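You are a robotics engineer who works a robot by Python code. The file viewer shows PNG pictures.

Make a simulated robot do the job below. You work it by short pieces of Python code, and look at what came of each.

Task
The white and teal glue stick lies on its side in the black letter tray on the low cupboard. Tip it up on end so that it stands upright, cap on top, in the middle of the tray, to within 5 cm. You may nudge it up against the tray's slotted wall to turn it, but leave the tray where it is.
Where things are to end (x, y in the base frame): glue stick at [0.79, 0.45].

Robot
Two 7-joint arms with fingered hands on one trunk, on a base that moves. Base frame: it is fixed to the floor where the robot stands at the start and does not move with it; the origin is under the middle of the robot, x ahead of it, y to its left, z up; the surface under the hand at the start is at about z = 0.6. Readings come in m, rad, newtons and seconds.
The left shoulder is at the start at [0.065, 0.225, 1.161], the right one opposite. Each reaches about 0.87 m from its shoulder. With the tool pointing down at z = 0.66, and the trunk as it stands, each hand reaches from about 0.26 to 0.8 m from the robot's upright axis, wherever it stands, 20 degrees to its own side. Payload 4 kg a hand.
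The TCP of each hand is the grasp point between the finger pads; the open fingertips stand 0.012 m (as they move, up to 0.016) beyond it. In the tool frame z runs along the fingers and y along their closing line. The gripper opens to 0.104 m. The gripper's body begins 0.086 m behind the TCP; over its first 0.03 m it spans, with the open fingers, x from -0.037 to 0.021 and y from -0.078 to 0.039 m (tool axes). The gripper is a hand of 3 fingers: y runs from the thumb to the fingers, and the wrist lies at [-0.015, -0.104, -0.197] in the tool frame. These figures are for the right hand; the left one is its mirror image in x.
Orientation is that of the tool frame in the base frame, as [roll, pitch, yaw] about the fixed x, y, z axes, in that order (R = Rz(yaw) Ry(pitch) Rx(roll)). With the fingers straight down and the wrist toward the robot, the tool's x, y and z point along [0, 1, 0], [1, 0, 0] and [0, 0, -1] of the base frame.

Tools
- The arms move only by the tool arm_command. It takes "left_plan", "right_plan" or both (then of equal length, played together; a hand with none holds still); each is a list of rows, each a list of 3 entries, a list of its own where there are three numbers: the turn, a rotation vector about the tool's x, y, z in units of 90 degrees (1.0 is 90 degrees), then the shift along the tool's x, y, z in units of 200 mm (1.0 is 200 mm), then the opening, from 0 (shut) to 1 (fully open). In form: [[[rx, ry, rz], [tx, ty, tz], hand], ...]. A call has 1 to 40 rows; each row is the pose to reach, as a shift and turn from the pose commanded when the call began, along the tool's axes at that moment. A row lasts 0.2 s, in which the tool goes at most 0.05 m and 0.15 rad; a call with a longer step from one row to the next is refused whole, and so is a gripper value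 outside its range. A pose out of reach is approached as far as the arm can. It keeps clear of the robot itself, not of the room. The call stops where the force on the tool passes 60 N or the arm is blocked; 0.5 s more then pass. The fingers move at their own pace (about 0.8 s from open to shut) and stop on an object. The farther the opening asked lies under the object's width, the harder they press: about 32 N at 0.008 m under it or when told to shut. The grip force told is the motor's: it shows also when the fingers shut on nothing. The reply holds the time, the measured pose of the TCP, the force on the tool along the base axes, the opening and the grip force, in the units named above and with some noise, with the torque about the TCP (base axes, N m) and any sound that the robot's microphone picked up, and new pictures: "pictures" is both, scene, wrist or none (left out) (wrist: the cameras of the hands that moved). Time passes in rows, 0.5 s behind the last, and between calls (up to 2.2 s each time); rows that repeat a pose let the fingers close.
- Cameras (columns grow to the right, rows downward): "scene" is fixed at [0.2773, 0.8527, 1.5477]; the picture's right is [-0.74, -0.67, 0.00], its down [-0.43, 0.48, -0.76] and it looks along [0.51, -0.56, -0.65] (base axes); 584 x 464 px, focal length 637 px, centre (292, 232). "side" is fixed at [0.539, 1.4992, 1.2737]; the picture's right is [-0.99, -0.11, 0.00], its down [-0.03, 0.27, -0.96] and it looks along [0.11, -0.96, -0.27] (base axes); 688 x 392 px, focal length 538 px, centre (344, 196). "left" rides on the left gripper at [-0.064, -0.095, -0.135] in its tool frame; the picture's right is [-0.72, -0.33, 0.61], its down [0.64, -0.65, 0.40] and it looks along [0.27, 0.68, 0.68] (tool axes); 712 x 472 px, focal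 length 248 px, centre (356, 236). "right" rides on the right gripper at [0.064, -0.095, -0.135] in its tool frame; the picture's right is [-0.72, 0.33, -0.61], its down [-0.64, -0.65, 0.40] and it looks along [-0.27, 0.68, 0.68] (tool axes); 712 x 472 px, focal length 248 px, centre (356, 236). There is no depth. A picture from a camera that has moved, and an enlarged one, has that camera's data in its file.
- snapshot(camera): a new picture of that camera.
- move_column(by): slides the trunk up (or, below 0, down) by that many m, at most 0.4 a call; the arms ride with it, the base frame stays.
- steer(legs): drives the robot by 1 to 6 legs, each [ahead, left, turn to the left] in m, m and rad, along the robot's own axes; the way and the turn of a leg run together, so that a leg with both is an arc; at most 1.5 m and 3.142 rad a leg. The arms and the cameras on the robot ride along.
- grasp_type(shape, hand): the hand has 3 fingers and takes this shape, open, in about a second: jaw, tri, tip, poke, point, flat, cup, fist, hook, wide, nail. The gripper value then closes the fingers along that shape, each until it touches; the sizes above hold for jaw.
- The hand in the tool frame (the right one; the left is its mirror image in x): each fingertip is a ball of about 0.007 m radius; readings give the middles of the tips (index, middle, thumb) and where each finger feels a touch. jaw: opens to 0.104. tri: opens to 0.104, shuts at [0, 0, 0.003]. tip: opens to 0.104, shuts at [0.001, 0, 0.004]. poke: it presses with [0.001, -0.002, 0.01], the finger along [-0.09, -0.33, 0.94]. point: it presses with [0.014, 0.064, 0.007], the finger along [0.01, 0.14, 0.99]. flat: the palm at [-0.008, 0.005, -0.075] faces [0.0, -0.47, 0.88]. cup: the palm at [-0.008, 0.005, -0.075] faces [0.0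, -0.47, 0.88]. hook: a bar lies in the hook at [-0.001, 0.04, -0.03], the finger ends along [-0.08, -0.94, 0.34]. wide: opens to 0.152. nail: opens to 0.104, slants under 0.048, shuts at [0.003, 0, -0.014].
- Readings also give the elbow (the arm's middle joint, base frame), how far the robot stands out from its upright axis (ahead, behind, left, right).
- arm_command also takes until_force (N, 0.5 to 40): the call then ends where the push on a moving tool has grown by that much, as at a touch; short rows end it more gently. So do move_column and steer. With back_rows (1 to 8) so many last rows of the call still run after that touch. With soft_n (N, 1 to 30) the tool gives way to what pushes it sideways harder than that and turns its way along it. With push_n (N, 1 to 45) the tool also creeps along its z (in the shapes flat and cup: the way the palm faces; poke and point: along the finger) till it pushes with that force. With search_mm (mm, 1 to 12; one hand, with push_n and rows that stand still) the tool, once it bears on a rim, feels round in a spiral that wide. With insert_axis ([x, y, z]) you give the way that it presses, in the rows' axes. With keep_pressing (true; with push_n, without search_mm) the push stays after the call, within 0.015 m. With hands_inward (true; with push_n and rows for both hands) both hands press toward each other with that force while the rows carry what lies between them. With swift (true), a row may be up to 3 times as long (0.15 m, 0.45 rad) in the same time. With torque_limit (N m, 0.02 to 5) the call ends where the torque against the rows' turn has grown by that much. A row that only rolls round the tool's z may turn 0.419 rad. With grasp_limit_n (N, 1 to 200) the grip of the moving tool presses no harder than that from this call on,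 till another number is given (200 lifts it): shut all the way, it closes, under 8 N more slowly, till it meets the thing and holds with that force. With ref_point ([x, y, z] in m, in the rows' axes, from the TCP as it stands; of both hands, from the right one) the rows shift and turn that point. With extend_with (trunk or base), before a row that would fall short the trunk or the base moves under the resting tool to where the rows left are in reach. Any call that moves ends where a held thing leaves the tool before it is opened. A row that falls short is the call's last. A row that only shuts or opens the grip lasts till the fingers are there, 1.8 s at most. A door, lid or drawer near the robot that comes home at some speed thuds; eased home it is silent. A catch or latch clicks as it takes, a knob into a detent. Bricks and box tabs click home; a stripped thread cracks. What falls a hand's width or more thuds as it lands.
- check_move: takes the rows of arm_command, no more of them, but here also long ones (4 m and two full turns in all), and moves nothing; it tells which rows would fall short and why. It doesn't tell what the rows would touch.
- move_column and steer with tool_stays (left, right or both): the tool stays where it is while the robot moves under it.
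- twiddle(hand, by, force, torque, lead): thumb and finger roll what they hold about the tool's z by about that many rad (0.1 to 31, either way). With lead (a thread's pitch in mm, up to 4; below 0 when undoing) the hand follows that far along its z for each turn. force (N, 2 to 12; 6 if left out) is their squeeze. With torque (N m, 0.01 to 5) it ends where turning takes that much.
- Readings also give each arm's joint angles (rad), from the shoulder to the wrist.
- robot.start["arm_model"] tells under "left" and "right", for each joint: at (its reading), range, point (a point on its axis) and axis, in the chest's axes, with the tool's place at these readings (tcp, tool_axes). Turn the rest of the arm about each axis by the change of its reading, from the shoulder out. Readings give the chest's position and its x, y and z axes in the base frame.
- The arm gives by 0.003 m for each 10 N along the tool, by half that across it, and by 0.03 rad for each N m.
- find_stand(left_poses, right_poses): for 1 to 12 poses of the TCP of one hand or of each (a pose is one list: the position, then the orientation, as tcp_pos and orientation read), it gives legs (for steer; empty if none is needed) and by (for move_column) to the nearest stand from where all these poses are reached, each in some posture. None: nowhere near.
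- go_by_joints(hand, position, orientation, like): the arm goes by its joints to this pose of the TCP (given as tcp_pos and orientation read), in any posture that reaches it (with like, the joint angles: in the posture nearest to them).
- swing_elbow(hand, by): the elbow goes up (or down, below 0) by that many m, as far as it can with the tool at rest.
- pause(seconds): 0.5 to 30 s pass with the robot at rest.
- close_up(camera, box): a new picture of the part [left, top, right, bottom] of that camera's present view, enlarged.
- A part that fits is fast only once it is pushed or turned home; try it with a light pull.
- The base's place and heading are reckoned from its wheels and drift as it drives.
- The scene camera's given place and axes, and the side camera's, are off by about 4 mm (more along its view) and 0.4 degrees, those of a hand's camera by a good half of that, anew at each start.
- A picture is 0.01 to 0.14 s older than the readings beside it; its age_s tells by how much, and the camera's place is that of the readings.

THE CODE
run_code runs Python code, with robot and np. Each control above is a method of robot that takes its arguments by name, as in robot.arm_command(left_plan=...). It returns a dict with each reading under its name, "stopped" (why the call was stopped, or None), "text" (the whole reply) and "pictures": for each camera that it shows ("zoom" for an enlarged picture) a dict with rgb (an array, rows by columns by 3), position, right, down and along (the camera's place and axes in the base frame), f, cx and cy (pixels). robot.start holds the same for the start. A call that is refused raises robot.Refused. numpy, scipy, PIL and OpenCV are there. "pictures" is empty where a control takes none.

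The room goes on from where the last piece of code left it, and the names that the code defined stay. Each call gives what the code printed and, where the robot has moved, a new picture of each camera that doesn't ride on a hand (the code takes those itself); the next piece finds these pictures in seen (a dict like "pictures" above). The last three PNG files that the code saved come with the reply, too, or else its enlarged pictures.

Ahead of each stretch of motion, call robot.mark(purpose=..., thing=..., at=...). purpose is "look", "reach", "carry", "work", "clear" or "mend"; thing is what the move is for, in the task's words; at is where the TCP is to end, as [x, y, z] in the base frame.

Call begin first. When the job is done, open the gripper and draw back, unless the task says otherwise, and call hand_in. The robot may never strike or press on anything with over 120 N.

Request:
begin()

```text
The code runs in /workdir/runs/start0.
time: 0.0
left_tcp_pos: [0.3699, 0.4959, 1.0946]
left_orientation: [-3.14, 0.002, 1.571]
left_wrist_force: [-0.1, -0.4, 0.8]
left_torque: [-0.02, 0.03, 0.01]
left_width: 0.104
left_gripper_force: 0.1
left_shape: jaw
left_fingertips: [[-0.0065, 0.058, 0.0025], [0.0115, 0.0589, 0.004], [-0.0002, -0.0591, 0.0013]]
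left_joint angles: [-0.243, 1.194, 0.972, 2.098, 1.442, -1.73, 0.164]
left_elbow: [0.0374, 0.5311, 1.0658]
right_tcp_pos: [0.5996, 0.0808, 1.0583]
right_orientation: [3.141, 0.001, 1.571]
right_wrist_force: [-1.1, 0.7, 0.1]
right_torque: [0.03, -0.03, -0.01]
right_width: 0.1032
right_gripper_force: 0.1
right_shape: jaw
right_fingertips: [[0.0055, 0.0582, 0.0029], [-0.0112, 0.0582, 0.0036], [0.0002, -0.0595, 0.0023]]
right_joint angles: [1.206, 0.108, -0.548, 1.541, 0.353, -1.937, 0.911]
right_elbow: [0.3869, -0.1751, 1.0667]
trunk travel left (down, up): [-0.575, 0.365]
robot x, y, heading: [0.0019, 0.0009, 0.001]
stands out: [0.676, 0.305, 0.597, 0.302]
chest position: [0.0019, 0.0028, 1.1594]
chest axes: [[1.0, 0.0, -0.002], [0.0, 1.0, -0.0024], [0.002, 0.0024, 1.0]]
at 0 s; pictures: scene, side
```

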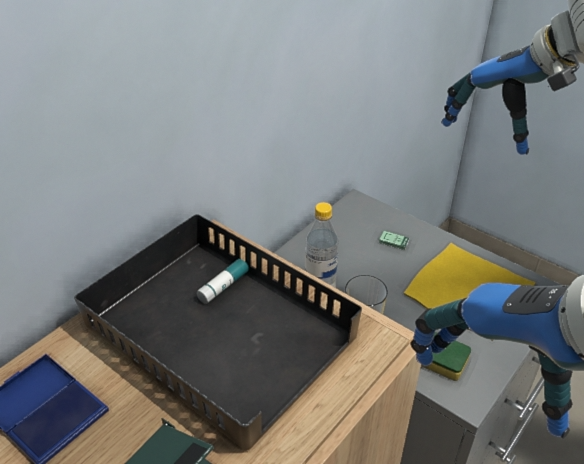

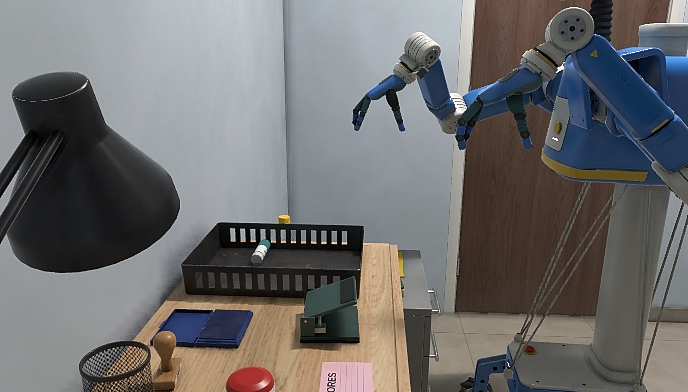

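```python
import json
print({k:(v if k not in('pictures','text') else '...') for k,v in robot.start.items()})
for k,p in robot.start['pictures'].items():
    print(k,{a:b for a,b in p.items() if a!='rgb'})
from PIL import Image
z1=robot.close_up(camera='scene',box=[175,240,275,320])
print({a:b for a,b in z1['pictures']['zoom'].items() if a!='rgb'}, z1['pictures']['zoom']['rgb'].shape)
Image.fromarray(z1['pictures']['zoom']['rgb']).save('z1.png')
z2=robot.close_up(camera='side',box=[215,215,315,285])
print({a:b for a,b in z2['pictures']['zoom'].items() if a!='rgb'}, z2['pictures']['zoom']['rgb'].shape)
Image.fromarray(z2['pictures']['zoom']['rgb']).save('z2.png')
z3=robot.close_up(camera='scene',box=[60,190,380,464])
Image.fromarray(z3['pictures']['zoom']['rgb']).save('z3.png')
print({a:b for a,b in z3['pictures']['zoom'].items() if a!='rgb'}, z3['pictures']['zoom']['rgb'].shape)
```

```text
{'stopped': None, 'text': '...', 'time': 0.0, 'left_tcp_pos': [0.3699, 0.4959, 1.0946], 'left_orientation': [-3.14, 0.002, 1.571], 'left_wrist_force': [-0.1, -0.4, 0.8], 'left_torque': [-0.02, 0.03, 0.01], 'left_width': 0.104, 'left_gripper_force': 0.1, 'left_shape': 'jaw', 'left_fingertips': [[-0.0065, 0.058, 0.0025], [0.0115, 0.0589, 0.004], [-0.0002, -0.0591, 0.0013]], 'left_joint angles': [-0.243, 1.194, 0.972, 2.098, 1.442, -1.73, 0.164], 'left_elbow': [0.0374, 0.5311, 1.0658], 'right_tcp_pos': [0.5996, 0.0808, 1.0583], 'right_orientation': [3.141, 0.001, 1.571], 'right_wrist_force': [-1.1, 0.7, 0.1], 'right_torque': [0.03, -0.03, -0.01], 'right_width': 0.1032, 'right_gripper_force': 0.1, 'right_shape': 'jaw', 'right_fingertips': [[0.0055, 0.0582, 0.0029], [-0.0112, 0.0582, 0.0036], [0.0002, -0.0595, 0.0023]], 'right_joint angles': [1.206, 0.108, -0.548, 1.541, 0.353, -1.937, 0.911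], 'right_elbow': [0.3869, -0.1751, 1.0667], 'trunk travel left (down, up)': [-0.575, 0.365], 'robot x, y, heading': [0.0019, 0.0009, 0.001], 'stands out': [0.676, 0.305, 0.597, 0.302], 'chest position': [0.0019, 0.0028, 1.1594], 'chest axes': [[1.0, 0.0, -0.002], [0.0, 1.0, -0.0024], [0.002, 0.0024, 1.0]], 'pictures': '...', 'arm_model': {'left': {'at': [-0.2433, 1.19415, 0.9725, 2.09771, 1.44094, -1.72892, 0.16441], 'range': [[-1.15192, 2.96706], [-0.40143, 2.56563], [-2.56563, 2.56563], [0.03491, 2.51327], [-2.86234, 2.86234], [-2.00713, 2.00713], [-3.00197, 3.00197]], 'point': [[0.0676, 0.1522, 0.0014], [0.0626, 0.222, 0.0021], [0.0482, 0.3109, -0.0313], [0.0356, 0.5286, -0.0907], [0.112, 0.541, -0.0172], [0.2602, 0.5052, 0.138], [0.2935, 0.5054, 0.0942]], 'axis': [[0.0006, -0.9546, -0.2978], [0.971, 0.0717, -0.2279], [0.1501, -0.9253, 0.3484], [0.6976, -0.1505, -0.7005], [-0.681, 0.1643, -0.7136], [-0.1303, -0.9861, -0.1027], [-0.6043, -0.0031, 0.7968]], 'slides': [False, False, False, False, False, False, False], 'tcp': [0.3653, 0.4909, -0.0589], 'tool_axes': [[-0.0001, 1.0, 0.0039], [1.0, 0.0, 0.0031], [0.0031, 0.0039, -1.0]]}, 'right': {'at': [1.20532, 0.10891, -0.54786, 1.5406, 0.35186, -1.93766, 0.91019], 'range': [[-1.15192, 2.96706], [-0.40143, 2.56563], [-2.56563, 2.56563], [0.03491, 2.51327], [-2.86234, 2.86234], [-2.00713, 2.00713], [-3.00197, 3.00197]], 'point': [[0.0676, -0.1578, 0.0006], [0.0869, -0.2239, 0.0132], [0.175, -0.2163, -0.0242], [0.3869, -0.1767, -0.0919], [0.4387, -0.0997, -0.0392], [0.4907, 0.0602, 0.0988], [0.524, 0.0604, 0.055]], 'axis': [[-0.0006, -0.956, 0.2932], [-0.3555, -0.2739, -0.8937], [0.9178, 0.0787, -0.3892], [0.3362, -0.6756, 0.6561], [0.2389, 0.7351, 0.6345], [0.6296, -0.6147, 0.4751], [0.6044, 0.0033, -0.7967]], 'slides': [False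, False, False, False, False, False, False], 'tcp': [0.5958, 0.0761, -0.098], 'tool_axes': [[-0.0008, 1.0, 0.0035], [1.0, 0.0008, 0.0033], [0.0033, 0.0035, -1.0]]}}}
scene {'position': array([0.2773, 0.8527, 1.5477]), 'right': array([-0.7422, -0.6702,  0.    ]), 'down': array([-0.4348,  0.4815, -0.761 ]), 'along': array([ 0.51  , -0.5648, -0.6488]), 'f': 637.4, 'cx': 292.0, 'cy': 232.0, 'age_s': 0.049}
right {'position': array([0.5064, 0.145 , 1.1916]), 'right': array([ 0.3273, -0.7173,  0.615 ]), 'down': array([-0.6518, -0.6426, -0.4028]), 'along': array([ 0.6842, -0.269 , -0.6779]), 'f': 247.6, 'cx': 356.0, 'cy': 236.0, 'age_s': 0.019}
left {'position': array([0.2741, 0.4318, 1.231 ]), 'right': array([-0.3271, -0.7209, -0.611 ]), 'down': array([-0.6536,  0.6396, -0.4047]), 'along': array([ 0.6825,  0.2669, -0.6804]), 'f': 247.6, 'cx': 356.0, 'cy': 236.0, 'age_s': 0.029}
side {'position': array([0.539 , 1.4992, 1.2737]), 'right': array([-0.9937, -0.1124,  0.    ]), 'down': array([-0.0308,  0.2721, -0.9618]), 'along': array([ 0.1081, -0.9557, -0.2738]), 'f': 538.5, 'cx': 344.0, 'cy': 196.0, 'age_s': 0.034}
{'position': array([0.2773, 0.8527, 1.5477]), 'right': array([-0.7422, -0.6702,  0.    ]), 'down': array([-0.4348,  0.4815, -0.761 ]), 'along': array([ 0.51  , -0.5648, -0.6488]), 'f': 3697.0, 'cx': 680.6, 'cy': -46.4, 'age_s': 0.049} (464, 584, 3)
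{'position': array([0.539 , 1.4992, 1.2737]), 'right': array([-0.9937, -0.1124,  0.    ]), 'down': array([-0.0308,  0.2721, -0.9618]), 'along': array([ 0.1081, -0.9557, -0.2738]), 'f': 3015.6, 'cx': 786.4, 'cy': -106.4, 'age_s': 0.034} (392, 688, 3)
{'position': array([0.2773, 0.8527, 1.5477]), 'right': array([-0.7422, -0.6702,  0.    ]), 'down': array([-0.4348,  0.4815, -0.761 ]), 'along': array([ 0.51  , -0.5648, -0.6488]), 'f': 1079.4, 'cx': 413.9, 'cy': 71.1, 'age_s': 0.049} (464, 584, 3)
at 0 s; pictures: z1.png, z2.png, z3.png
```

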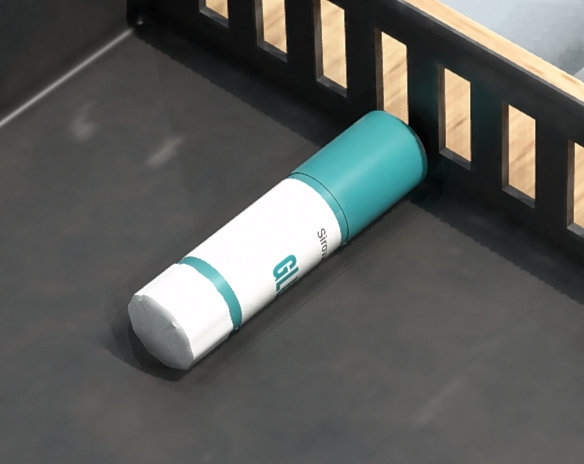

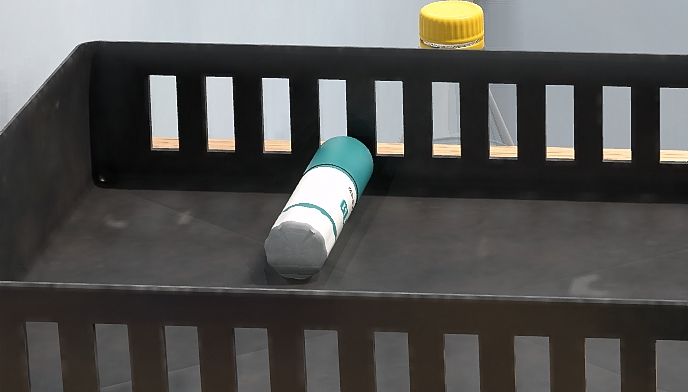

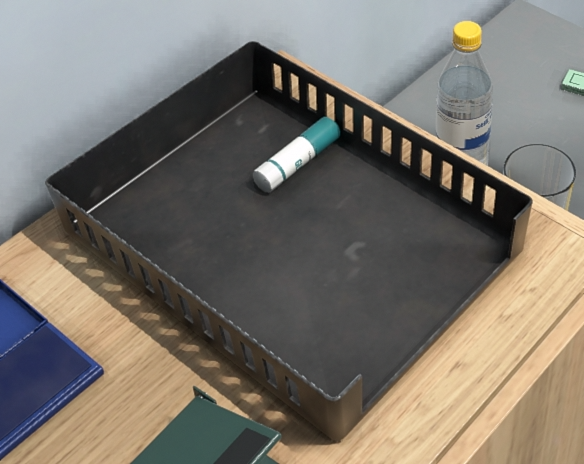

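```python
def ray(p,u,v):
    d=np.array(p['along'])+np.array(p['right'])*(u-p['cx'])/p['f']+np.array(p['down'])*(v-p['cy'])/p['f']
    return np.array(p['position']),d/np.linalg.norm(d)
def tri(*obs):
    A=np.zeros((3,3));b=np.zeros(3);rs=[]
    for p,u,v in obs:
        o,d=ray(p,u,v);M=np.eye(3)-np.outer(d,d);A+=M;b+=M@o;rs.append((o,M))
    x=np.linalg.solve(A,b)
    return x,[round(float(np.linalg.norm(M@(x-o))),4) for o,M in rs]
def onz(p,u,v,z):
    o,d=ray(p,u,v);return o+d*(z-o[2])/d[2]
def proj(p,x):
    d=np.array(x)-p['position'];z=d@p['along']
    return np.array([p['cx']+p['f']*(d@p['right'])/z,p['cy']+p['f']*(d@p['down'])/z])
np.set_printoptions(precision=4,suppress=True)
Z1=z1['pictures']['zoom'];Z2=z2['pictures']['zoom'];Z3=z3['pictures']['zoom']
S=robot.start['pictures']['scene'];D=robot.start['pictures']['side']
print('base end',tri((Z1,160,331),(Z2,295,250)))
print('cap end',tri((Z1,398,146),(Z2,347,160)))
print('far corner top',tri((Z3,254,42),(Z2,90,42)))
print('far corner bottom',tri((Z1,138,22),(Z2,101,181)))
print('bottle',tri((Z3,467,28),(Z2,452,9)))
z4=robot.close_up(camera='side',box=[170,200,410,340]);Z4=z4['pictures']['zoom']
Image.fromarray(Z4['rgb']).save('z4.png')
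Image.fromarray(robot.start['pictures']['left']['rgb']).save('l.png')
Image.fromarray(robot.start['pictures']['right']['rgb']).save('r.png')
```

```text
base end (array([0.8539, 0.4271, 0.8143]), [0.0008, 0.0008])
cap end (array([0.857 , 0.3329, 0.8159]), [0.001, 0.001])
far corner top (array([0.9666, 0.3311, 0.8636]), [0.0011, 0.0011])
far corner bottom (array([0.9631, 0.3394, 0.8045]), [0.0007, 0.0007])
bottle (array([0.8595, 0.1211, 0.8146]), [0.0003, 0.0003])
at 0 s; pictures: z4.png, l.png, r.png
```

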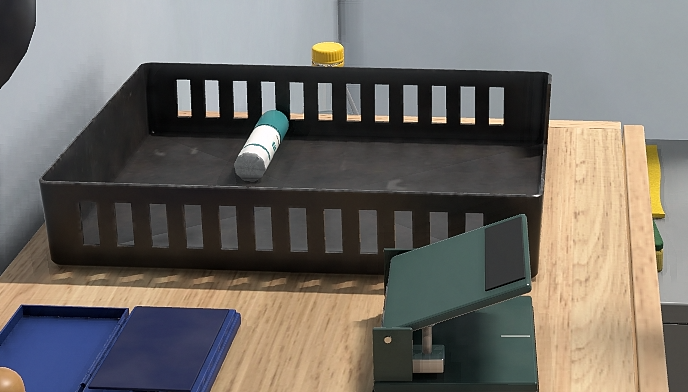

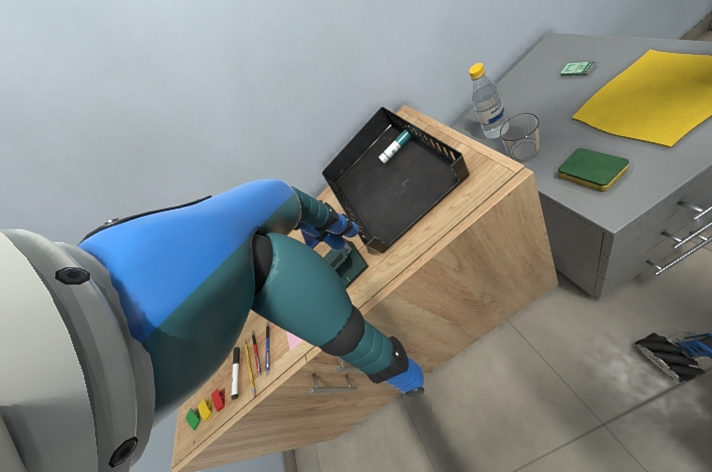

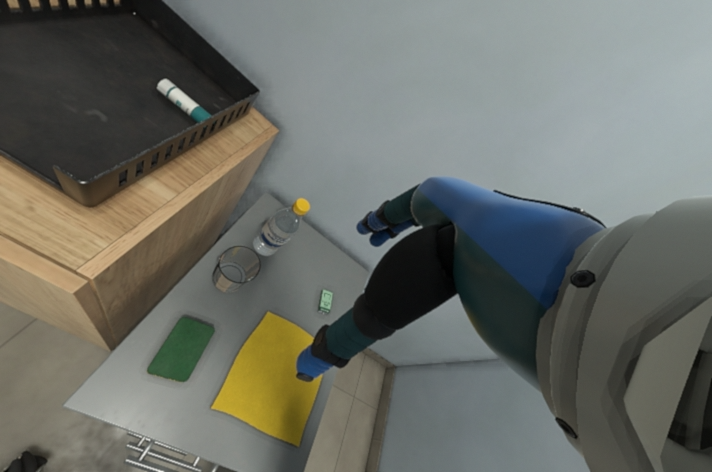

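```python
L=robot.start['pictures']['left'];Rr=robot.start['pictures']['right']
print('back-left top',tri((Z3,47,180),(Z4,40,180)))
print('back-right top',tri((Z3,254,42),(Z4,145,63)))
print('front-right top',tri((Z3,532,198),(Z4,551,73)))
print('front-left top',tri((Z3,337,399),(Z4,542,195)))
print('front-left bottom',tri((Z3,337,441),(Z4,536,277)))
for nm,(u,v) in dict(floorfr=(510,257),floorfl=(361,414),floorbr=(258,92),floorbl=(88,212)).items(): print(nm,onz(Z3,u,v,0.803))
for x in ([0.8539, 0.4271, 0.8143],[0.857 , 0.3329, 0.8159]):
    print(proj(L,x),proj(Rr,x))
# diameter
x=np.array([0.855,0.38,0.815]); 
print('dist',(x-Z1['position'])@Z1['along'],(x-Z2['position'])@Z2['along'])
print(np.hypot(291-345,176-243)*((x-Z1['position'])@Z1['along'])/Z1['f'], (326-265)*((np.array([0.8539, 0.4271, 0.8143])-Z2['position'])@Z2['along'])/Z2['f'])
z5=robot.close_up(camera='right',box=[120,50,260,150]);Image.fromarray(z5['pictures']['zoom']['rgb']).save('z5.png')
z6=robot.close_up(camera='left',box=[350,100,470,190]);Image.fromarray(z6['pictures']['zoom']['rgb']).save('z6.png')
```

```text
back-left top (array([0.9568, 0.5802, 0.863 ]), [0.0011, 0.0011])
back-right top (array([0.9683, 0.3302, 0.8628]), [0.0017, 0.0017])
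front-right top (array([0.6269, 0.3137, 0.8631]), [0.0006, 0.0006])
front-left top (array([0.613 , 0.5639, 0.8624]), [0.0002, 0.0002])
front-left bottom (array([0.6167, 0.564 , 0.8017]), [0.0, 0.0])
floorfr [0.6297 0.3356 0.803 ]
floorfl [0.6187 0.5358 0.803 ]
floorbr [0.9605 0.3379 0.803 ]
floorbl [0.9515 0.5545 0.803 ]
[380.9576 158.0934] [165.902  84.349]
[406.839  131.3927] [215.9877 125.6264]
dist 1.03698372 1.2293711
0.024137096077617184 0.02395883180129991
at 0 s; pictures: z5.png, z6.png
```

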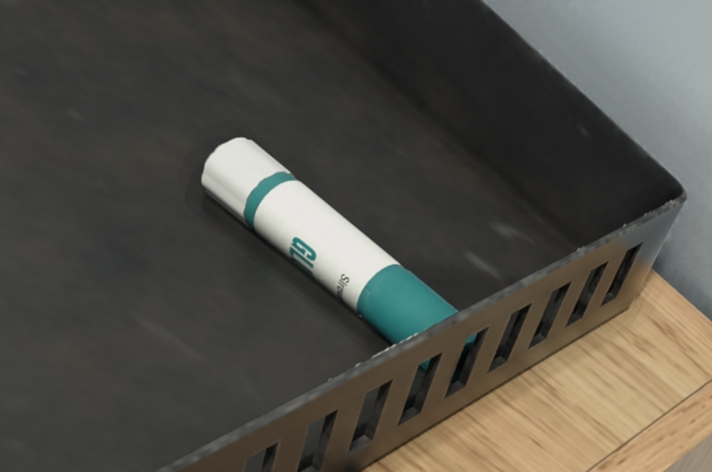

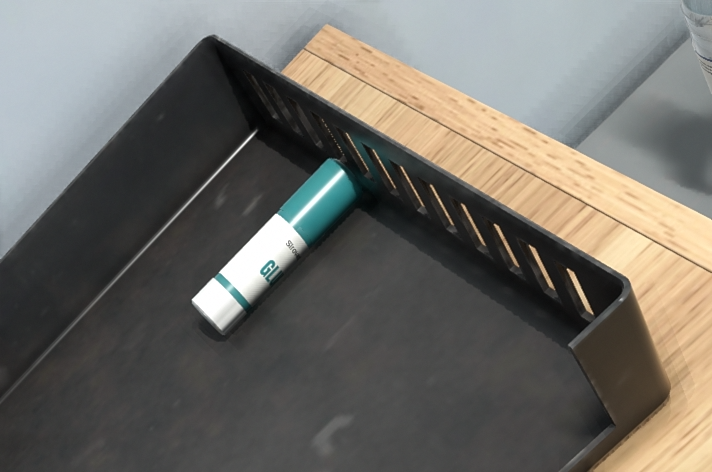

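```python
from scipy.spatial.transform import Rotation as Rot
Z6=z6['pictures']['zoom'];Z5=z5['pictures']['zoom']
print('cupboard back corner',onz(Z6,330,25,0.80),'front corner',onz(L,534,171,0.80),onz(S,421,342,0.8),'bottom',onz(L,557,286,0.0),'grey',onz(L,597,298,0),'wheel',onz(L,640,342,0.06))
print('front edge',onz(D,397,246,0.8),onz(D,409,390,0.8))
print('base end',tri((Z1,160,331),(Z2,295,250),(Z6,209,315),(Z5,223,163)))
print('cap seam',tri((Z1,316,211),(Z6,294,231),(Z5,381,289)))
def Rgrasp(phi,yaw=0.03):
    c,s=np.cos(phi),np.sin(phi)
    return Rot.from_rotvec([0,0,yaw]).as_matrix()@np.array([[0,c,s],[1,0,0],[0,s,-c]]).T
def Rplace(phi,yaw):
    return Rot.from_rotvec([0,0,yaw]).as_matrix()@Rot.from_rotvec([-np.pi/2,0,0]).as_matrix()@Rgrasp(phi,0)
def pose(p,R): return list(map(float,p))+list(map(float,Rot.from_matrix(R).as_euler('xyz')))
phi=np.radians(25)
for yaw in (20,40,60,75):
    Rp=Rplace(phi,np.radians(yaw))
    r=robot.find_stand(left_poses=[pose([0.855,0.385,0.82],Rgrasp(phi)),pose([0.855,0.385,0.92],Rgrasp(phi)),pose([0.79,0.45,0.845],Rp),pose([0.79,0.45,0.92],Rp)])
    print(yaw,r['text'], 'wrist',np.array([0.79,0.45,0.845])+Rp@[0.015,-0.104,-0.197])
```

```text
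cupboard back corner [0.9821 0.274  0.8   ] front corner [0.5373 0.2535 0.8   ] [0.5502 0.261  0.8   ] bottom [0.5529 0.2467 0.    ] grey [0.4534 0.1862 0.    ] wheel [0.2948 0.2162 0.06  ]
front edge [0.5487 0.2709 0.8   ] [0.5215 0.8339 0.8   ]
base end (array([0.8512, 0.4287, 0.8133]), [0.0022, 0.0035, 0.0034, 0.0025])
cap seam (array([0.8518, 0.3691, 0.8138]), [0.0033, 0.0035, 0.0007])
20 legs: [[0.15, 0.15, 0.0], [0.0, 0.0, -0.262]]
by: 0.0 wrist [0.629  0.5882 0.9147]
40 legs: [[0.15, 0.15, 0.0], [0.0, 0.0, -0.262]]
by: 0.0 wrist [0.5915 0.5248 0.9147]
60 legs: [[0.15, 0.15, 0.0], [0.0, 0.0, -0.262]]
by: 0.0 wrist [0.5779 0.4524 0.9147]
75 legs: [[0.15, 0.15, 0.0], [0.0, 0.0, -0.262]]
by: 0.0 wrist [0.5845 0.3974 0.9147]
at 0 s; pictures: scene, side
```

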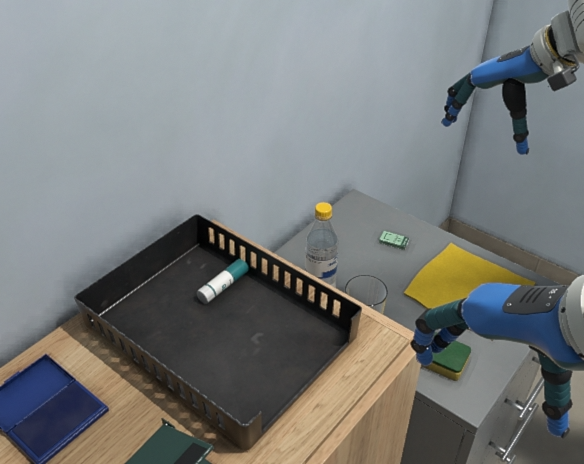

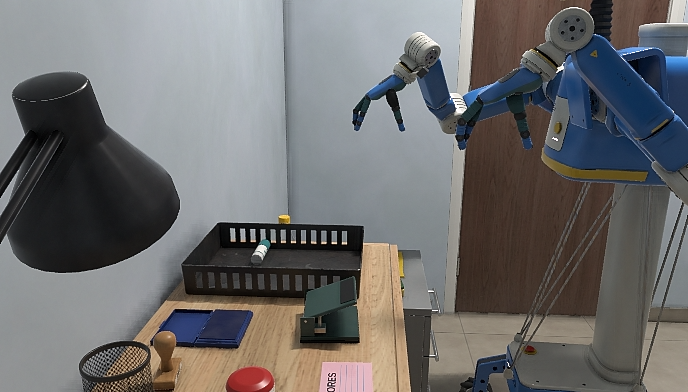

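```python
print('grey top corner',tri((L,611,233),(S,474,430)), onz(L,611,233,0.6), onz(Rr,66,406,0.6), onz(L,712,180,0.6))
print('handle',tri((L,681,205),(S,507,402)),tri((L,648,263),(S,493,445)))
from scipy.optimize import least_squares
M=robot.start['arm_model']['left']
q0=np.array(M['at']);PT=np.array(M['point']);AX=np.array(M['axis']);AX/=np.linalg.norm(AX,axis=1)[:,None];RG=np.array(M['range'])
T0=np.array(M['tcp']);R0=np.array(M['tool_axes']).T
u,_,vt=np.linalg.svd(R0);R0=u@vt
def fk(q):
    R=np.eye(3);t=np.zeros(3);pts=[]
    for i in range(7):
        pts.append(R@PT[i]+t)
        Ri=Rot.from_rotvec(AX[i]*(q[i]-q0[i])).as_matrix()
        t=R@(PT[i]-Ri@PT[i])+t;R=R@Ri
    return R@T0+t,R@R0,np.array(pts)
def ik(p,R,base=(0,0,0),dz=0,qi=None,w=0.002):
    Rb=Rot.from_rotvec([0,0,base[2]]).as_matrix();c=np.array([base[0],base[1],1.1594+dz])+[0.004,0.004,0.003]
    pc=Rb.T@(np.array(p)-c);Rc=Rb.T@R
    qi=q0 if qi is None else qi
    def f(q):
        a,b,_=fk(q);return np.r_[a-pc,0.2*Rot.from_matrix(b@Rc.T).as_rotvec(),w*(q-qi)]
    s=least_squares(f,np.clip(qi,RG[:,0]+.06,RG[:,1]-.06),bounds=(RG[:,0]+.05,RG[:,1]-.05))
    pts=fk(s.x)[2]@Rb.T+c
    return s.x,np.linalg.norm(s.fun[:6]),pts
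for base in [(0,0,0),(0.06,0,0),(0.08,0,0),(0.08,0.1,0),(0.06,0.1,-0.2),(0.06,0.15,0),(0.15,0.15,-0.26)]:
  for dz in (0,-0.1):
    q,e,pts=ik([0.855,0.385,0.82],Rgrasp(phi),base,dz)
    q2,e2,pts2=ik([0.79,0.45,0.845],Rplace(phi,np.radians(50)),base,dz,q)
    print(base,dz,round(e,4),q.round(2),'|',round(e2,4),q2.round(2),pts2[3].round(2))
```

```text
grey top corner (array([0.4537, 0.1886, 0.5769]), [0.0024, 0.0024]) [0.4451 0.1981 0.6   ] [0.4546 0.1909 0.6   ] [0.4289 0.0386 0.6   ]
handle (array([0.4482, 0.0458, 0.5071]), [0.0048, 0.0048]) (array([0.3956, 0.2008, 0.5863]), [0.0206, 0.0206])
(0, 0, 0) 0 0.0372 [ 1.18  0.4  -0.51  0.19  0.31 -0.61  0.1 ] | 0.0213 [ 0.94  0.58  0.6   0.08  1.5  -0.55 -0.46] [0.35 0.37 1.05]
(0, 0, 0) -0.1 0.0213 [ 1.32  0.43 -0.33  0.19  0.23 -0.79 -0.03] | 0.0486 [ 1.07  0.68  0.52  0.08  1.28 -0.69 -0.17] [0.36 0.38 1.  ]
(0.06, 0, 0) 0 0.0002 [ 1.    0.42 -0.23  0.55  0.09 -0.9   0.06] | 0.0 [ 0.45  0.31  0.59  1.14  0.86 -0.69  0.4 ] [0.3  0.33 0.91]
(0.06, 0, 0) -0.1 0.0001 [ 1.03  0.51 -0.24  0.79  0.17 -1.16  0.01] | 0.0 [ 0.53  0.3   0.66  1.37  0.64 -0.94  0.6 ] [0.32 0.32 0.82]
(0.08, 0, 0) 0 0.0001 [ 0.88  0.46 -0.23  0.78  0.1  -1.02  0.08] | 0.0 [ 0.39  0.29  0.59  1.23  0.85 -0.72  0.43] [0.31 0.32 0.9 ]
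(0.08, 0, 0) -0.1 0.0001 [ 0.94  0.55 -0.24  0.97  0.19 -1.24  0.04] | 0.0 [ 0.48  0.28  0.67  1.45  0.65 -0.97  0.62] [0.33 0.32 0.81]
(0.08, 0.1, 0) 0 0.0001 [ 0.91  0.34 -0.33  0.85  0.   -1.13  0.25] | 0.0 [ 0.32  0.13  0.44  1.46  0.58 -0.68  0.69] [0.28 0.37 0.87]
(0.08, 0.1, 0) -0.1 0.0001 [ 0.98  0.42 -0.34  1.02  0.11 -1.35  0.19] | 0.0 [ 0.43  0.1   0.54  1.66  0.43 -0.96  0.79] [0.32 0.36 0.79]
(0.06, 0.1, -0.2) 0 0.0001 [ 0.74  0.55 -0.23  1.02  0.06 -1.19  0.26] | 0.0 [ 0.21  0.23  0.61  1.51  0.64 -0.69  0.71] [0.28 0.37 0.87]
(0.06, 0.1, -0.2) -0.1 0.0001 [ 0.82  0.65 -0.23  1.16  0.17 -1.4   0.21] | 0.0 [ 0.33  0.21  0.71  1.71  0.49 -0.98  0.81] [0.32 0.36 0.78]
(0.06, 0.15, 0) 0 0.0002 [ 1.05  0.23 -0.37  0.6  -0.04 -1.06  0.32] | 0.0 [ 0.36  0.06  0.39  1.44  0.43 -0.63  0.79] [0.28 0.4  0.87]
(0.06, 0.15, 0) -0.1 0.0001 [ 1.1   0.32 -0.37  0.83  0.06 -1.3   0.25] | 0.0 [ 0.47  0.02  0.47  1.65  0.29 -0.92  0.86] [0.31 0.38 0.79]
(0.15, 0.15, -0.26) 0 0.0001 [ 0.45  0.64 -0.26  1.57  0.06 -1.48  0.43] | 0.0 [-0.11  0.1   0.55  1.91  0.55 -0.71  0.89] [0.28 0.4  0.85]
(0.15, 0.15, -0.26) -0.1 0.0001 [ 0.57  0.76 -0.24  1.68  0.2  -1.68  0.4 ] | 0.0 [ 0.04  0.09  0.67  2.12  0.47 -1.04  0.95] [0.33 0.39 0.75]
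at 0 s; pictures: none, as the robot has not moved
```

```python
robot.mark(purpose='reach',thing='glue stick',at=[0.853,0.385,0.82])
r=robot.steer(legs=[[0.08,0,0]])
print(r['text'])
def cur(r):
    return np.array(r['left_tcp_pos']),Rot.from_euler('xyz',r['left_orientation']).as_matrix()
def rows(p0,Ra,poses,ops):
    out=[]
    for (p,R),o in zip(poses,ops):
        out.append([list(map(float,Rot.from_matrix(Ra.T@R).as_rotvec()/(np.pi/2))),list(map(float,Ra.T@(np.array(p)-p0)/0.2)),float(o)])
    return out
def slerp(Ra,Rb,s): return Ra@Rot.from_rotvec(s*Rot.from_matrix(Ra.T@Rb).as_rotvec()).as_matrix()
def ease(n):
    t=np.arange(1,n+1)/n; return t*t*(3-2*t)
def bez(P,s):
    P=[np.array(a,float) for a in P]
    while len(P)>1: P=[a+(b-a)*s for a,b in zip(P,P[1:])]
    return P[0]
p0,Ra=cur(r)
Rg=Rgrasp(phi)
pre=np.array([0.853,0.386,0.875])
ps=[(bez([p0,[0.70,0.44,1.07],[0.853,0.386,1.0],pre],s),slerp(Ra,Rg,min(1,s*1.15))) for s in ease(20)]
ops=[1+(0.52-1)*min(1,s*1.3) for s in ease(20)]
plan=rows(p0,Ra,ps,ops)
print(max(np.linalg.norm(a[0]-b[0]) for a,b in zip(ps,ps[1:])))
print(robot.check_move(left_plan=plan+rows(p0,Ra,[([0.853,0.386,0.818],Rg),([0.84,0.41,0.89],slerp(Rg,Rplace(phi,np.radians(60)),0.3)),([0.81,0.44,0.90],slerp(Rg,Rplace(phi,np.radians(60)),0.7)),([0.79,0.45,0.845],Rplace(phi,np.radians(60)))],[.5]*4))['text'])
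```

```text
time: 1.8
left_tcp_pos: [0.4484, 0.4969, 1.096]
left_orientation: [3.141, 0.002, 1.571]
left_wrist_force: [0.8, -0.4, 0.3]
left_torque: [0.02, 0.0, -0.01]
left_width: 0.104
left_gripper_force: 0.1
left_shape: jaw
left_fingertips: [[-0.0065, 0.058, 0.0025], [0.0115, 0.0589, 0.004], [-0.0002, -0.0591, 0.0013]]
left_joint angles: [-0.243, 1.196, 0.974, 2.098, 1.443, -1.731, 0.166]
left_elbow: [0.1157, 0.5329, 1.0651]
right_tcp_pos: [0.679, 0.0812, 1.0586]
right_orientation: [3.141, 0.001, 1.571]
right_wrist_force: [-1.0, -0.9, 0.2]
right_torque: [0.02, -0.03, -0.01]
right_width: 0.1032
right_gripper_force: 0.1
right_shape: jaw
right_fingertips: [[0.0055, 0.0582, 0.0029], [-0.0112, 0.0582, 0.0036], [0.0002, -0.0595, 0.0023]]
right_joint angles: [1.206, 0.108, -0.548, 1.539, 0.353, -1.939, 0.909]
right_elbow: [0.4704, -0.1715, 1.0647]
trunk travel left (down, up): [-0.575, 0.365]
robot x, y, heading: [0.0794, 0.0005, 0.002]
stands out: [0.675, 0.318, 0.597, 0.302]
chest position: [0.0814, 0.0038, 1.1584]
chest axes: [[1.0, -0.0002, -0.0011], [0.0002, 1.0, -0.0024], [0.0011, 0.0024, 1.0]]
0.04174470711209288
every row is in reach
left fingertips at the last pose, as now bent (base frame): [[0.823, 0.496, 0.85], [0.818, 0.5, 0.834], [0.761, 0.397, 0.845]]
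at 2 s; pictures: scene, side
```

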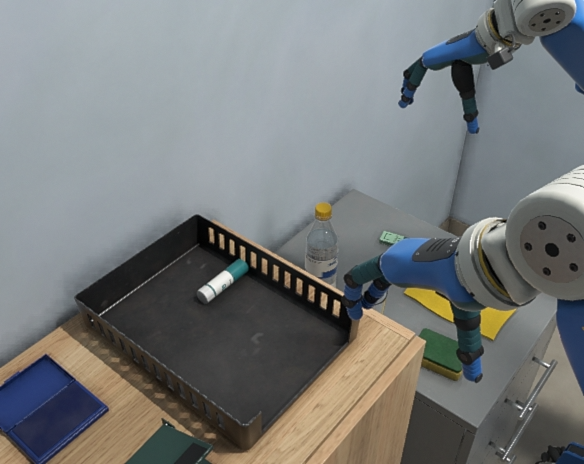

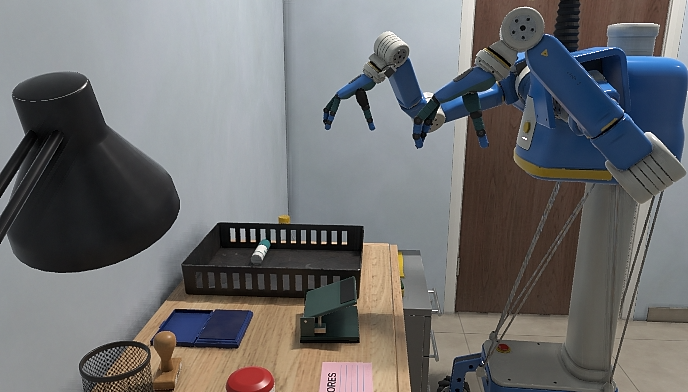

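```python
robot.mark(purpose='reach',thing='glue stick',at=[0.853,0.386,0.82])
r=robot.arm_command(left_plan=plan,pictures='both')
print(r['text'])
H1=r['pictures']['left'];Image.fromarray(H1['rgb']).save('h.png')
a=robot.close_up(camera='scene',box=[150,190,310,320]);A=a['pictures']['zoom'];Image.fromarray(A['rgb']).save('a.png')
b=robot.close_up(camera='side',box=[195,170,355,280]);B=b['pictures']['zoom'];Image.fromarray(B['rgb']).save('b.png')
p,R=cur(r)
for t in r['left_fingertips']:
    w=p+R@t;print(w,proj(A,w),proj(B,w),proj(H1,w))
for x in ([0.8539, 0.4271, 0.8143],[0.857 , 0.3329, 0.8159]): print(proj(H1,x))
```

```text
time: 6.8
left_tcp_pos: [0.8527, 0.3842, 0.8768]
left_orientation: [-3.136, -0.436, 1.601]
left_wrist_force: [0.4, 0.2, 1.0]
left_torque: [0.02, 0.0, 0.0]
left_width: 0.0538
left_gripper_force: 0.0
left_shape: jaw
left_fingertips: [[-0.006, 0.0345, 0.0037], [0.0114, 0.0346, 0.0041], [-0.0002, -0.0352, 0.0028]]
left_joint angles: [1.004, 0.721, -0.726, 0.946, 0.504, -1.107, 0.3]
left_elbow: [0.4345, 0.372, 1.0717]
right_tcp_pos: [0.6786, 0.0815, 1.0568]
right_orientation: [-3.14, 0.001, 1.571]
right_wrist_force: [0.4, -0.2, -0.8]
right_torque: [-0.01, 0.01, 0.0]
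right_width: 0.1032
right_gripper_force: 0.0
right_shape: jaw
right_fingertips: [[0.0055, 0.0582, 0.0029], [-0.0112, 0.0582, 0.0036], [0.0002, -0.0595, 0.0023]]
right_joint angles: [1.199, 0.108, -0.553, 1.545, 0.349, -1.937, 0.913]
right_elbow: [0.467, -0.1745, 1.068]
left joints allow a turn about the tool's z of: [0.698, -1.047]
trunk travel left (down, up): [-0.575, 0.365]
robot x, y, heading: [0.0793, 0.0005, 0.002]
stands out: [0.84, 0.317, 0.448, 0.303]
chest position: [0.0833, 0.0022, 1.1632]
chest axes: [[1.0, -0.0002, -0.0032], [0.0002, 1.0, -0.0015], [0.0032, 0.0015, 1.0]]
[0.8873 0.3814 0.8707] [206.9007 201.475 ] [242.0668 207.4129] [357.1655 246.109 ]
[0.8869 0.3974 0.8777] [179.1177 207.9095] [234.8247 205.2638] [342.1326 259.6031]
[0.8175 0.3841 0.8744] [311.1116 270.7391] [348.8659 207.4732] [387.088  329.2369]
[400.9272 310.7124]
[462.9956 233.4278]
at 7 s; pictures: scene, side, h.png, a.png, b.png
```

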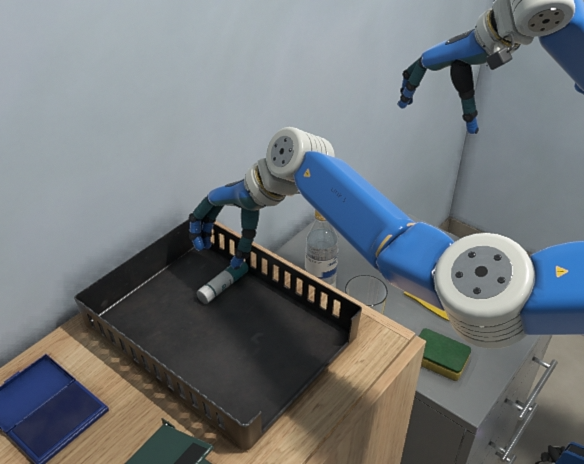

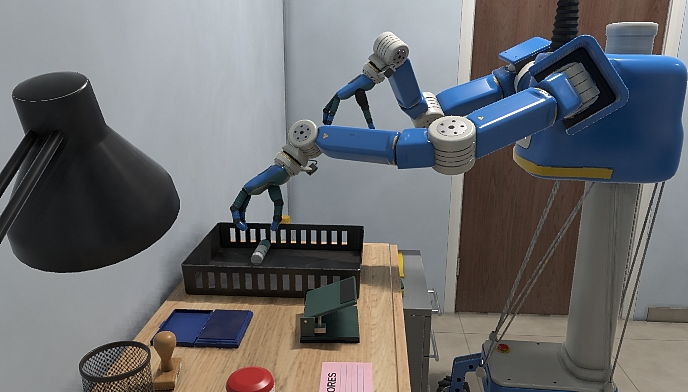

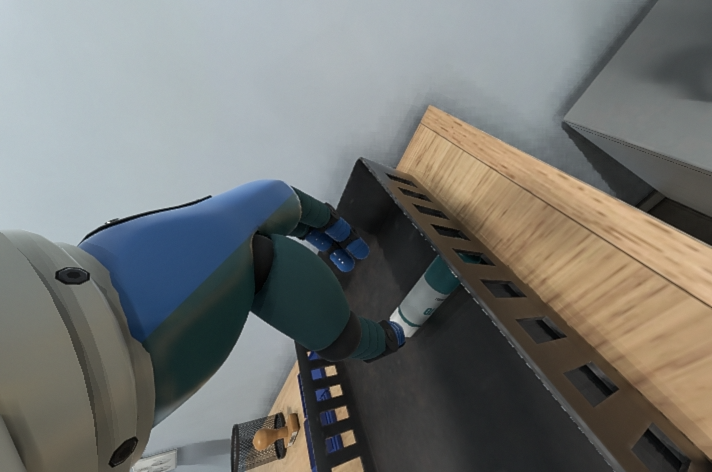

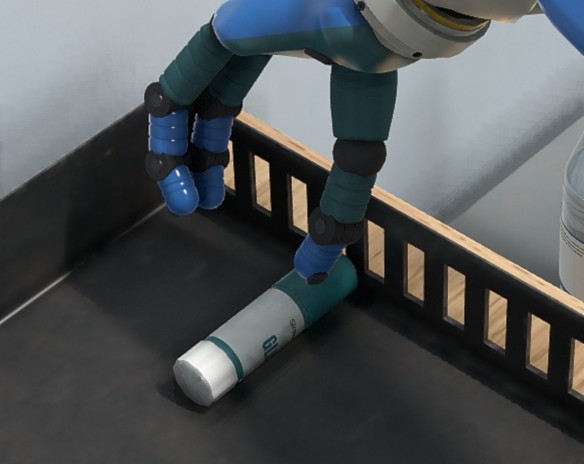

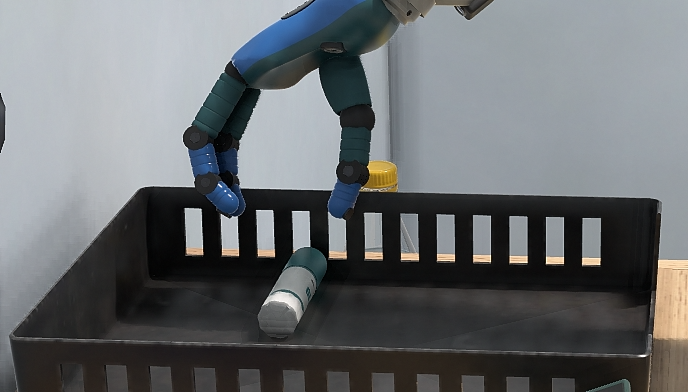

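```python
print('middle',tri((A,183,199),(B,228,203)),p+R@r['left_fingertips'][1])
print('index',tri((A,210,195),(B,234,205)),p+R@r['left_fingertips'][0])
print('thumb',tri((A,313,266),(B,341,206)),p+R@r['left_fingertips'][2])
c=robot.close_up(camera='left',box=[320,210,500,360]);C=c['pictures']['zoom']
from PIL import ImageDraw
def draw(P,pts,name):
    im=Image.fromarray(P['rgb']);d=ImageDraw.Draw(im)
    for x in pts:
        u,v=proj(P,x);d.ellipse([u-2,v-2,u+2,v+2],fill=(255,0,0))
    im.save(name)
tips=[p+R@t for t in r['left_fingertips']]
ax=[np.array([0.8539, 0.4271, 0.8143])*(1-s)+s*np.array([0.857 , 0.3329, 0.8159]) for s in np.linspace(0,1,6)]
draw(C,tips+ax,'c.png');draw(A,tips+ax,'a.png');draw(B,tips+ax,'b.png')
```

```text
middle (array([0.8927, 0.3908, 0.8761]), [0.0009, 0.0009]) [0.8869 0.3974 0.8777]
index (array([0.8931, 0.3757, 0.869 ]), [0.0016, 0.0016]) [0.8873 0.3814 0.8707]
thumb (array([0.8225, 0.3794, 0.8725]), [0.0016, 0.0016]) [0.8175 0.3841 0.8744]
at 7 s; pictures: c.png, a.png, b.png
```

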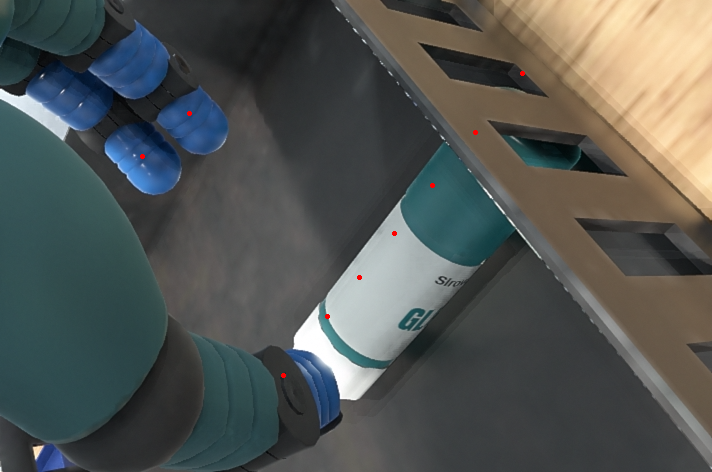

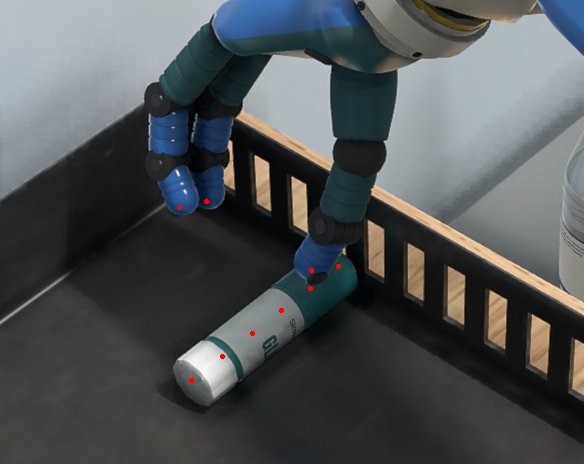

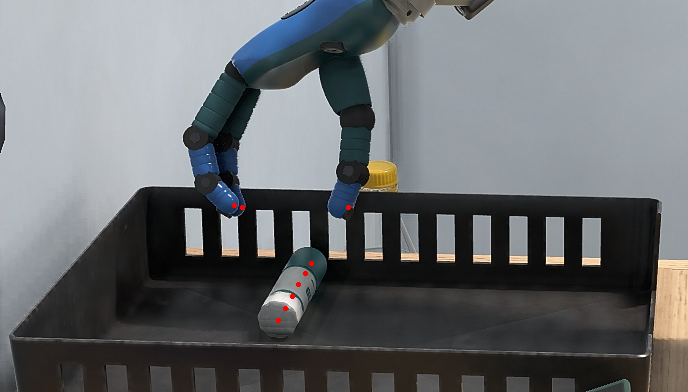

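```python
OFF=np.array([-0.0055,0.0055,0.0017])
p0,Ra=cur(r)
g=np.array([0.850,0.390,0.8195])
ps=[(bez([p0,[0.850,0.390,0.85],g],s),slerp(Ra,Rg,s)) for s in ease(7)]
ops=[0.52+(0.42-0.52)*s for s in ease(7)]
robot.mark(purpose='reach',thing='glue stick',at=list(map(float,g)))
r=robot.arm_command(left_plan=rows(p0,Ra,ps,ops),pictures='both')
def show(r):
    print('\n'.join(l for l in r['text'].split('\n') if not l.startswith(('right','trunk','stands','chest','robot'))))
show(r)
p,R=cur(r);tips=[p+R@t for t in r['left_fingertips']];print(np.array(tips))
A=robot.close_up(camera='scene',box=[170,215,290,315])['pictures']['zoom'];Image.fromarray(A['rgb']).save('a.png')
B=robot.close_up(camera='side',box=[205,205,325,280])['pictures']['zoom'];Image.fromarray(B['rgb']).save('b.png')
Image.fromarray(r['pictures']['left']['rgb']).save('h.png')
```

```text
time: 8.7
left_tcp_pos: [0.8508, 0.3906, 0.8185]
left_orientation: [3.141, -0.443, 1.596]
left_wrist_force: [-0.7, 0.6, 0.1]
left_torque: [0.01, -0.01, 0.01]
left_width: 0.0445
left_gripper_force: 0.1
left_shape: jaw
left_fingertips: [[-0.0056, 0.0293, 0.0039], [0.0106, 0.0286, 0.0038], [-0.0003, -0.0306, 0.0035]]
left_touch: [[-0.0106, 0.0306, 0.013], -, -]
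left_joint angles: [0.953, 0.665, -0.742, 0.848, 0.456, -0.979, 0.318]
left_elbow: [0.4298, 0.3621, 1.0474]
left joints allow a turn about the tool's z of: [0.524, -0.873]
[[0.8802 0.3879 0.8126]
 [0.8791 0.4025 0.8196]
 [0.8202 0.3911 0.8152]]
at 9 s; pictures: scene, side, a.png, b.png, h.png
```

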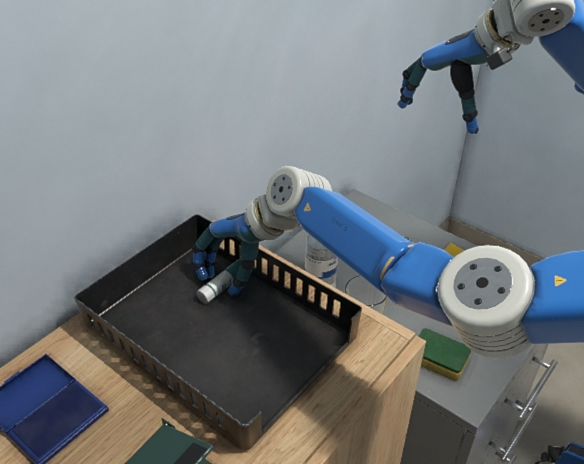

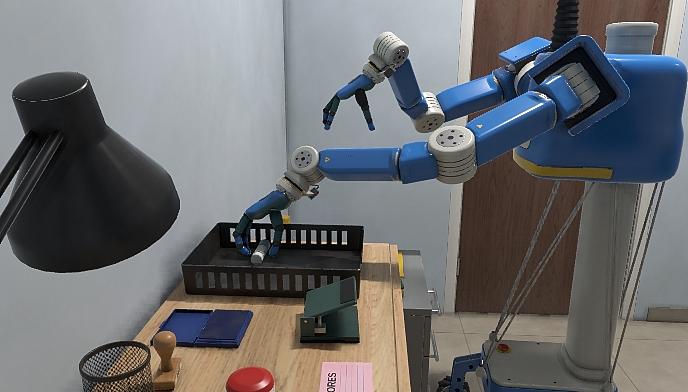

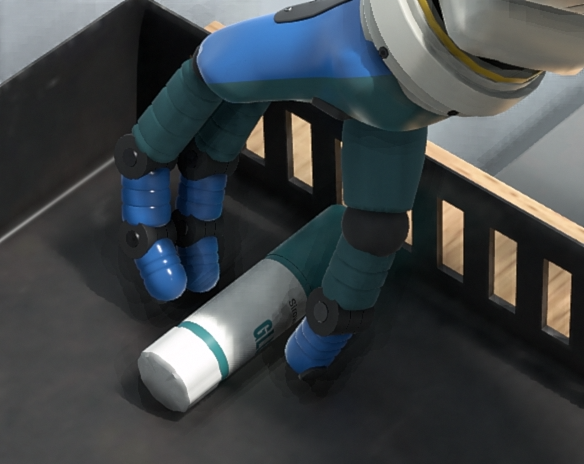

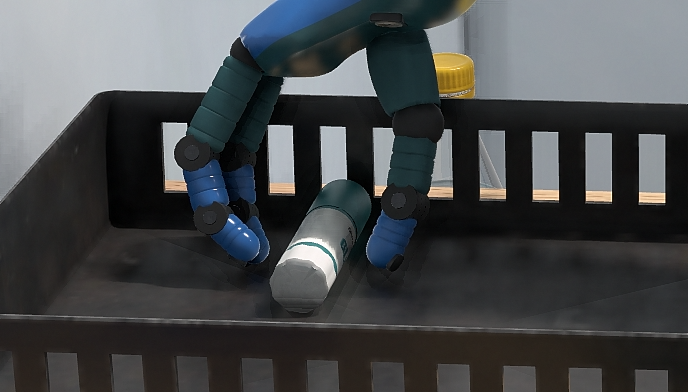

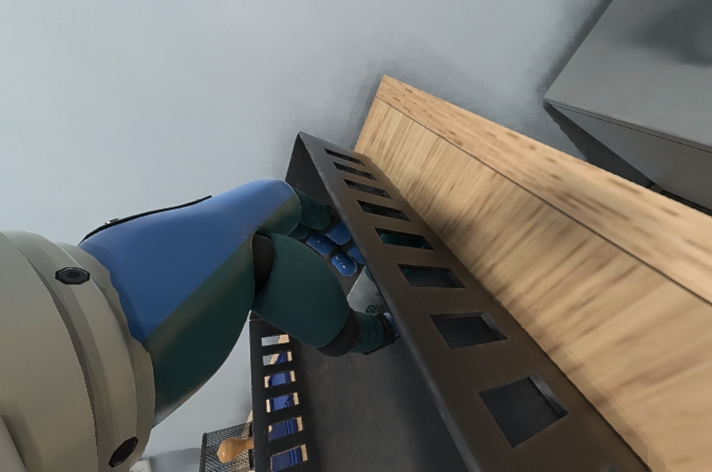

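```python
p0,Ra=cur(r)
robot.mark(purpose='reach',thing='glue stick',at=list(map(float,p0)))
r=robot.arm_command(left_plan=rows(p0,Ra,[(p0+[0,0,0.0005],Ra)]*4,[0.25,0.0,0.0,0.0]),grasp_limit_n=12,pictures='both')
show(r)
p,R=cur(r);tips=[p+R@t for t in r['left_fingertips']];print(np.array(tips))
A=robot.close_up(camera='scene',box=[170,215,290,315])['pictures']['zoom'];Image.fromarray(A['rgb']).save('a.png')
B=robot.close_up(camera='side',box=[205,205,325,280])['pictures']['zoom'];Image.fromarray(B['rgb']).save('b.png')
```

```text
time: 10.5
left_tcp_pos: [0.8507, 0.3904, 0.8187]
left_orientation: [-3.141, -0.443, 1.596]
left_wrist_force: [-0.5, -0.7, -0.3]
left_mean force: [-0.2, -0.05, 0.13]
left_torque: [0.0, 0.01, 0.02]
left_width: 0.023
left_gripper_force: 12.5
left_shape: jaw
left_fingertips: [[-0.0055, 0.0177, 0.0042], [0.0108, 0.0172, 0.0033], [-0.0002, -0.0168, 0.0024]]
left_touch: [[-0.0049, 0.012, 0.0014], [0.0104, 0.0116, 0.0038], [0.0003, -0.012, 0.0024]]
left_joint angles: [0.951, 0.667, -0.742, 0.85, 0.456, -0.981, 0.318]
left_elbow: [0.4274, 0.3632, 1.0483]
left joints allow a turn about the tool's z of: [0.524, -0.873]
[[0.8685 0.3877 0.8125]
 [0.8676 0.402  0.8203]
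 [0.8339 0.3908 0.8165]]
at 11 s; pictures: scene, side, a.png, b.png
```

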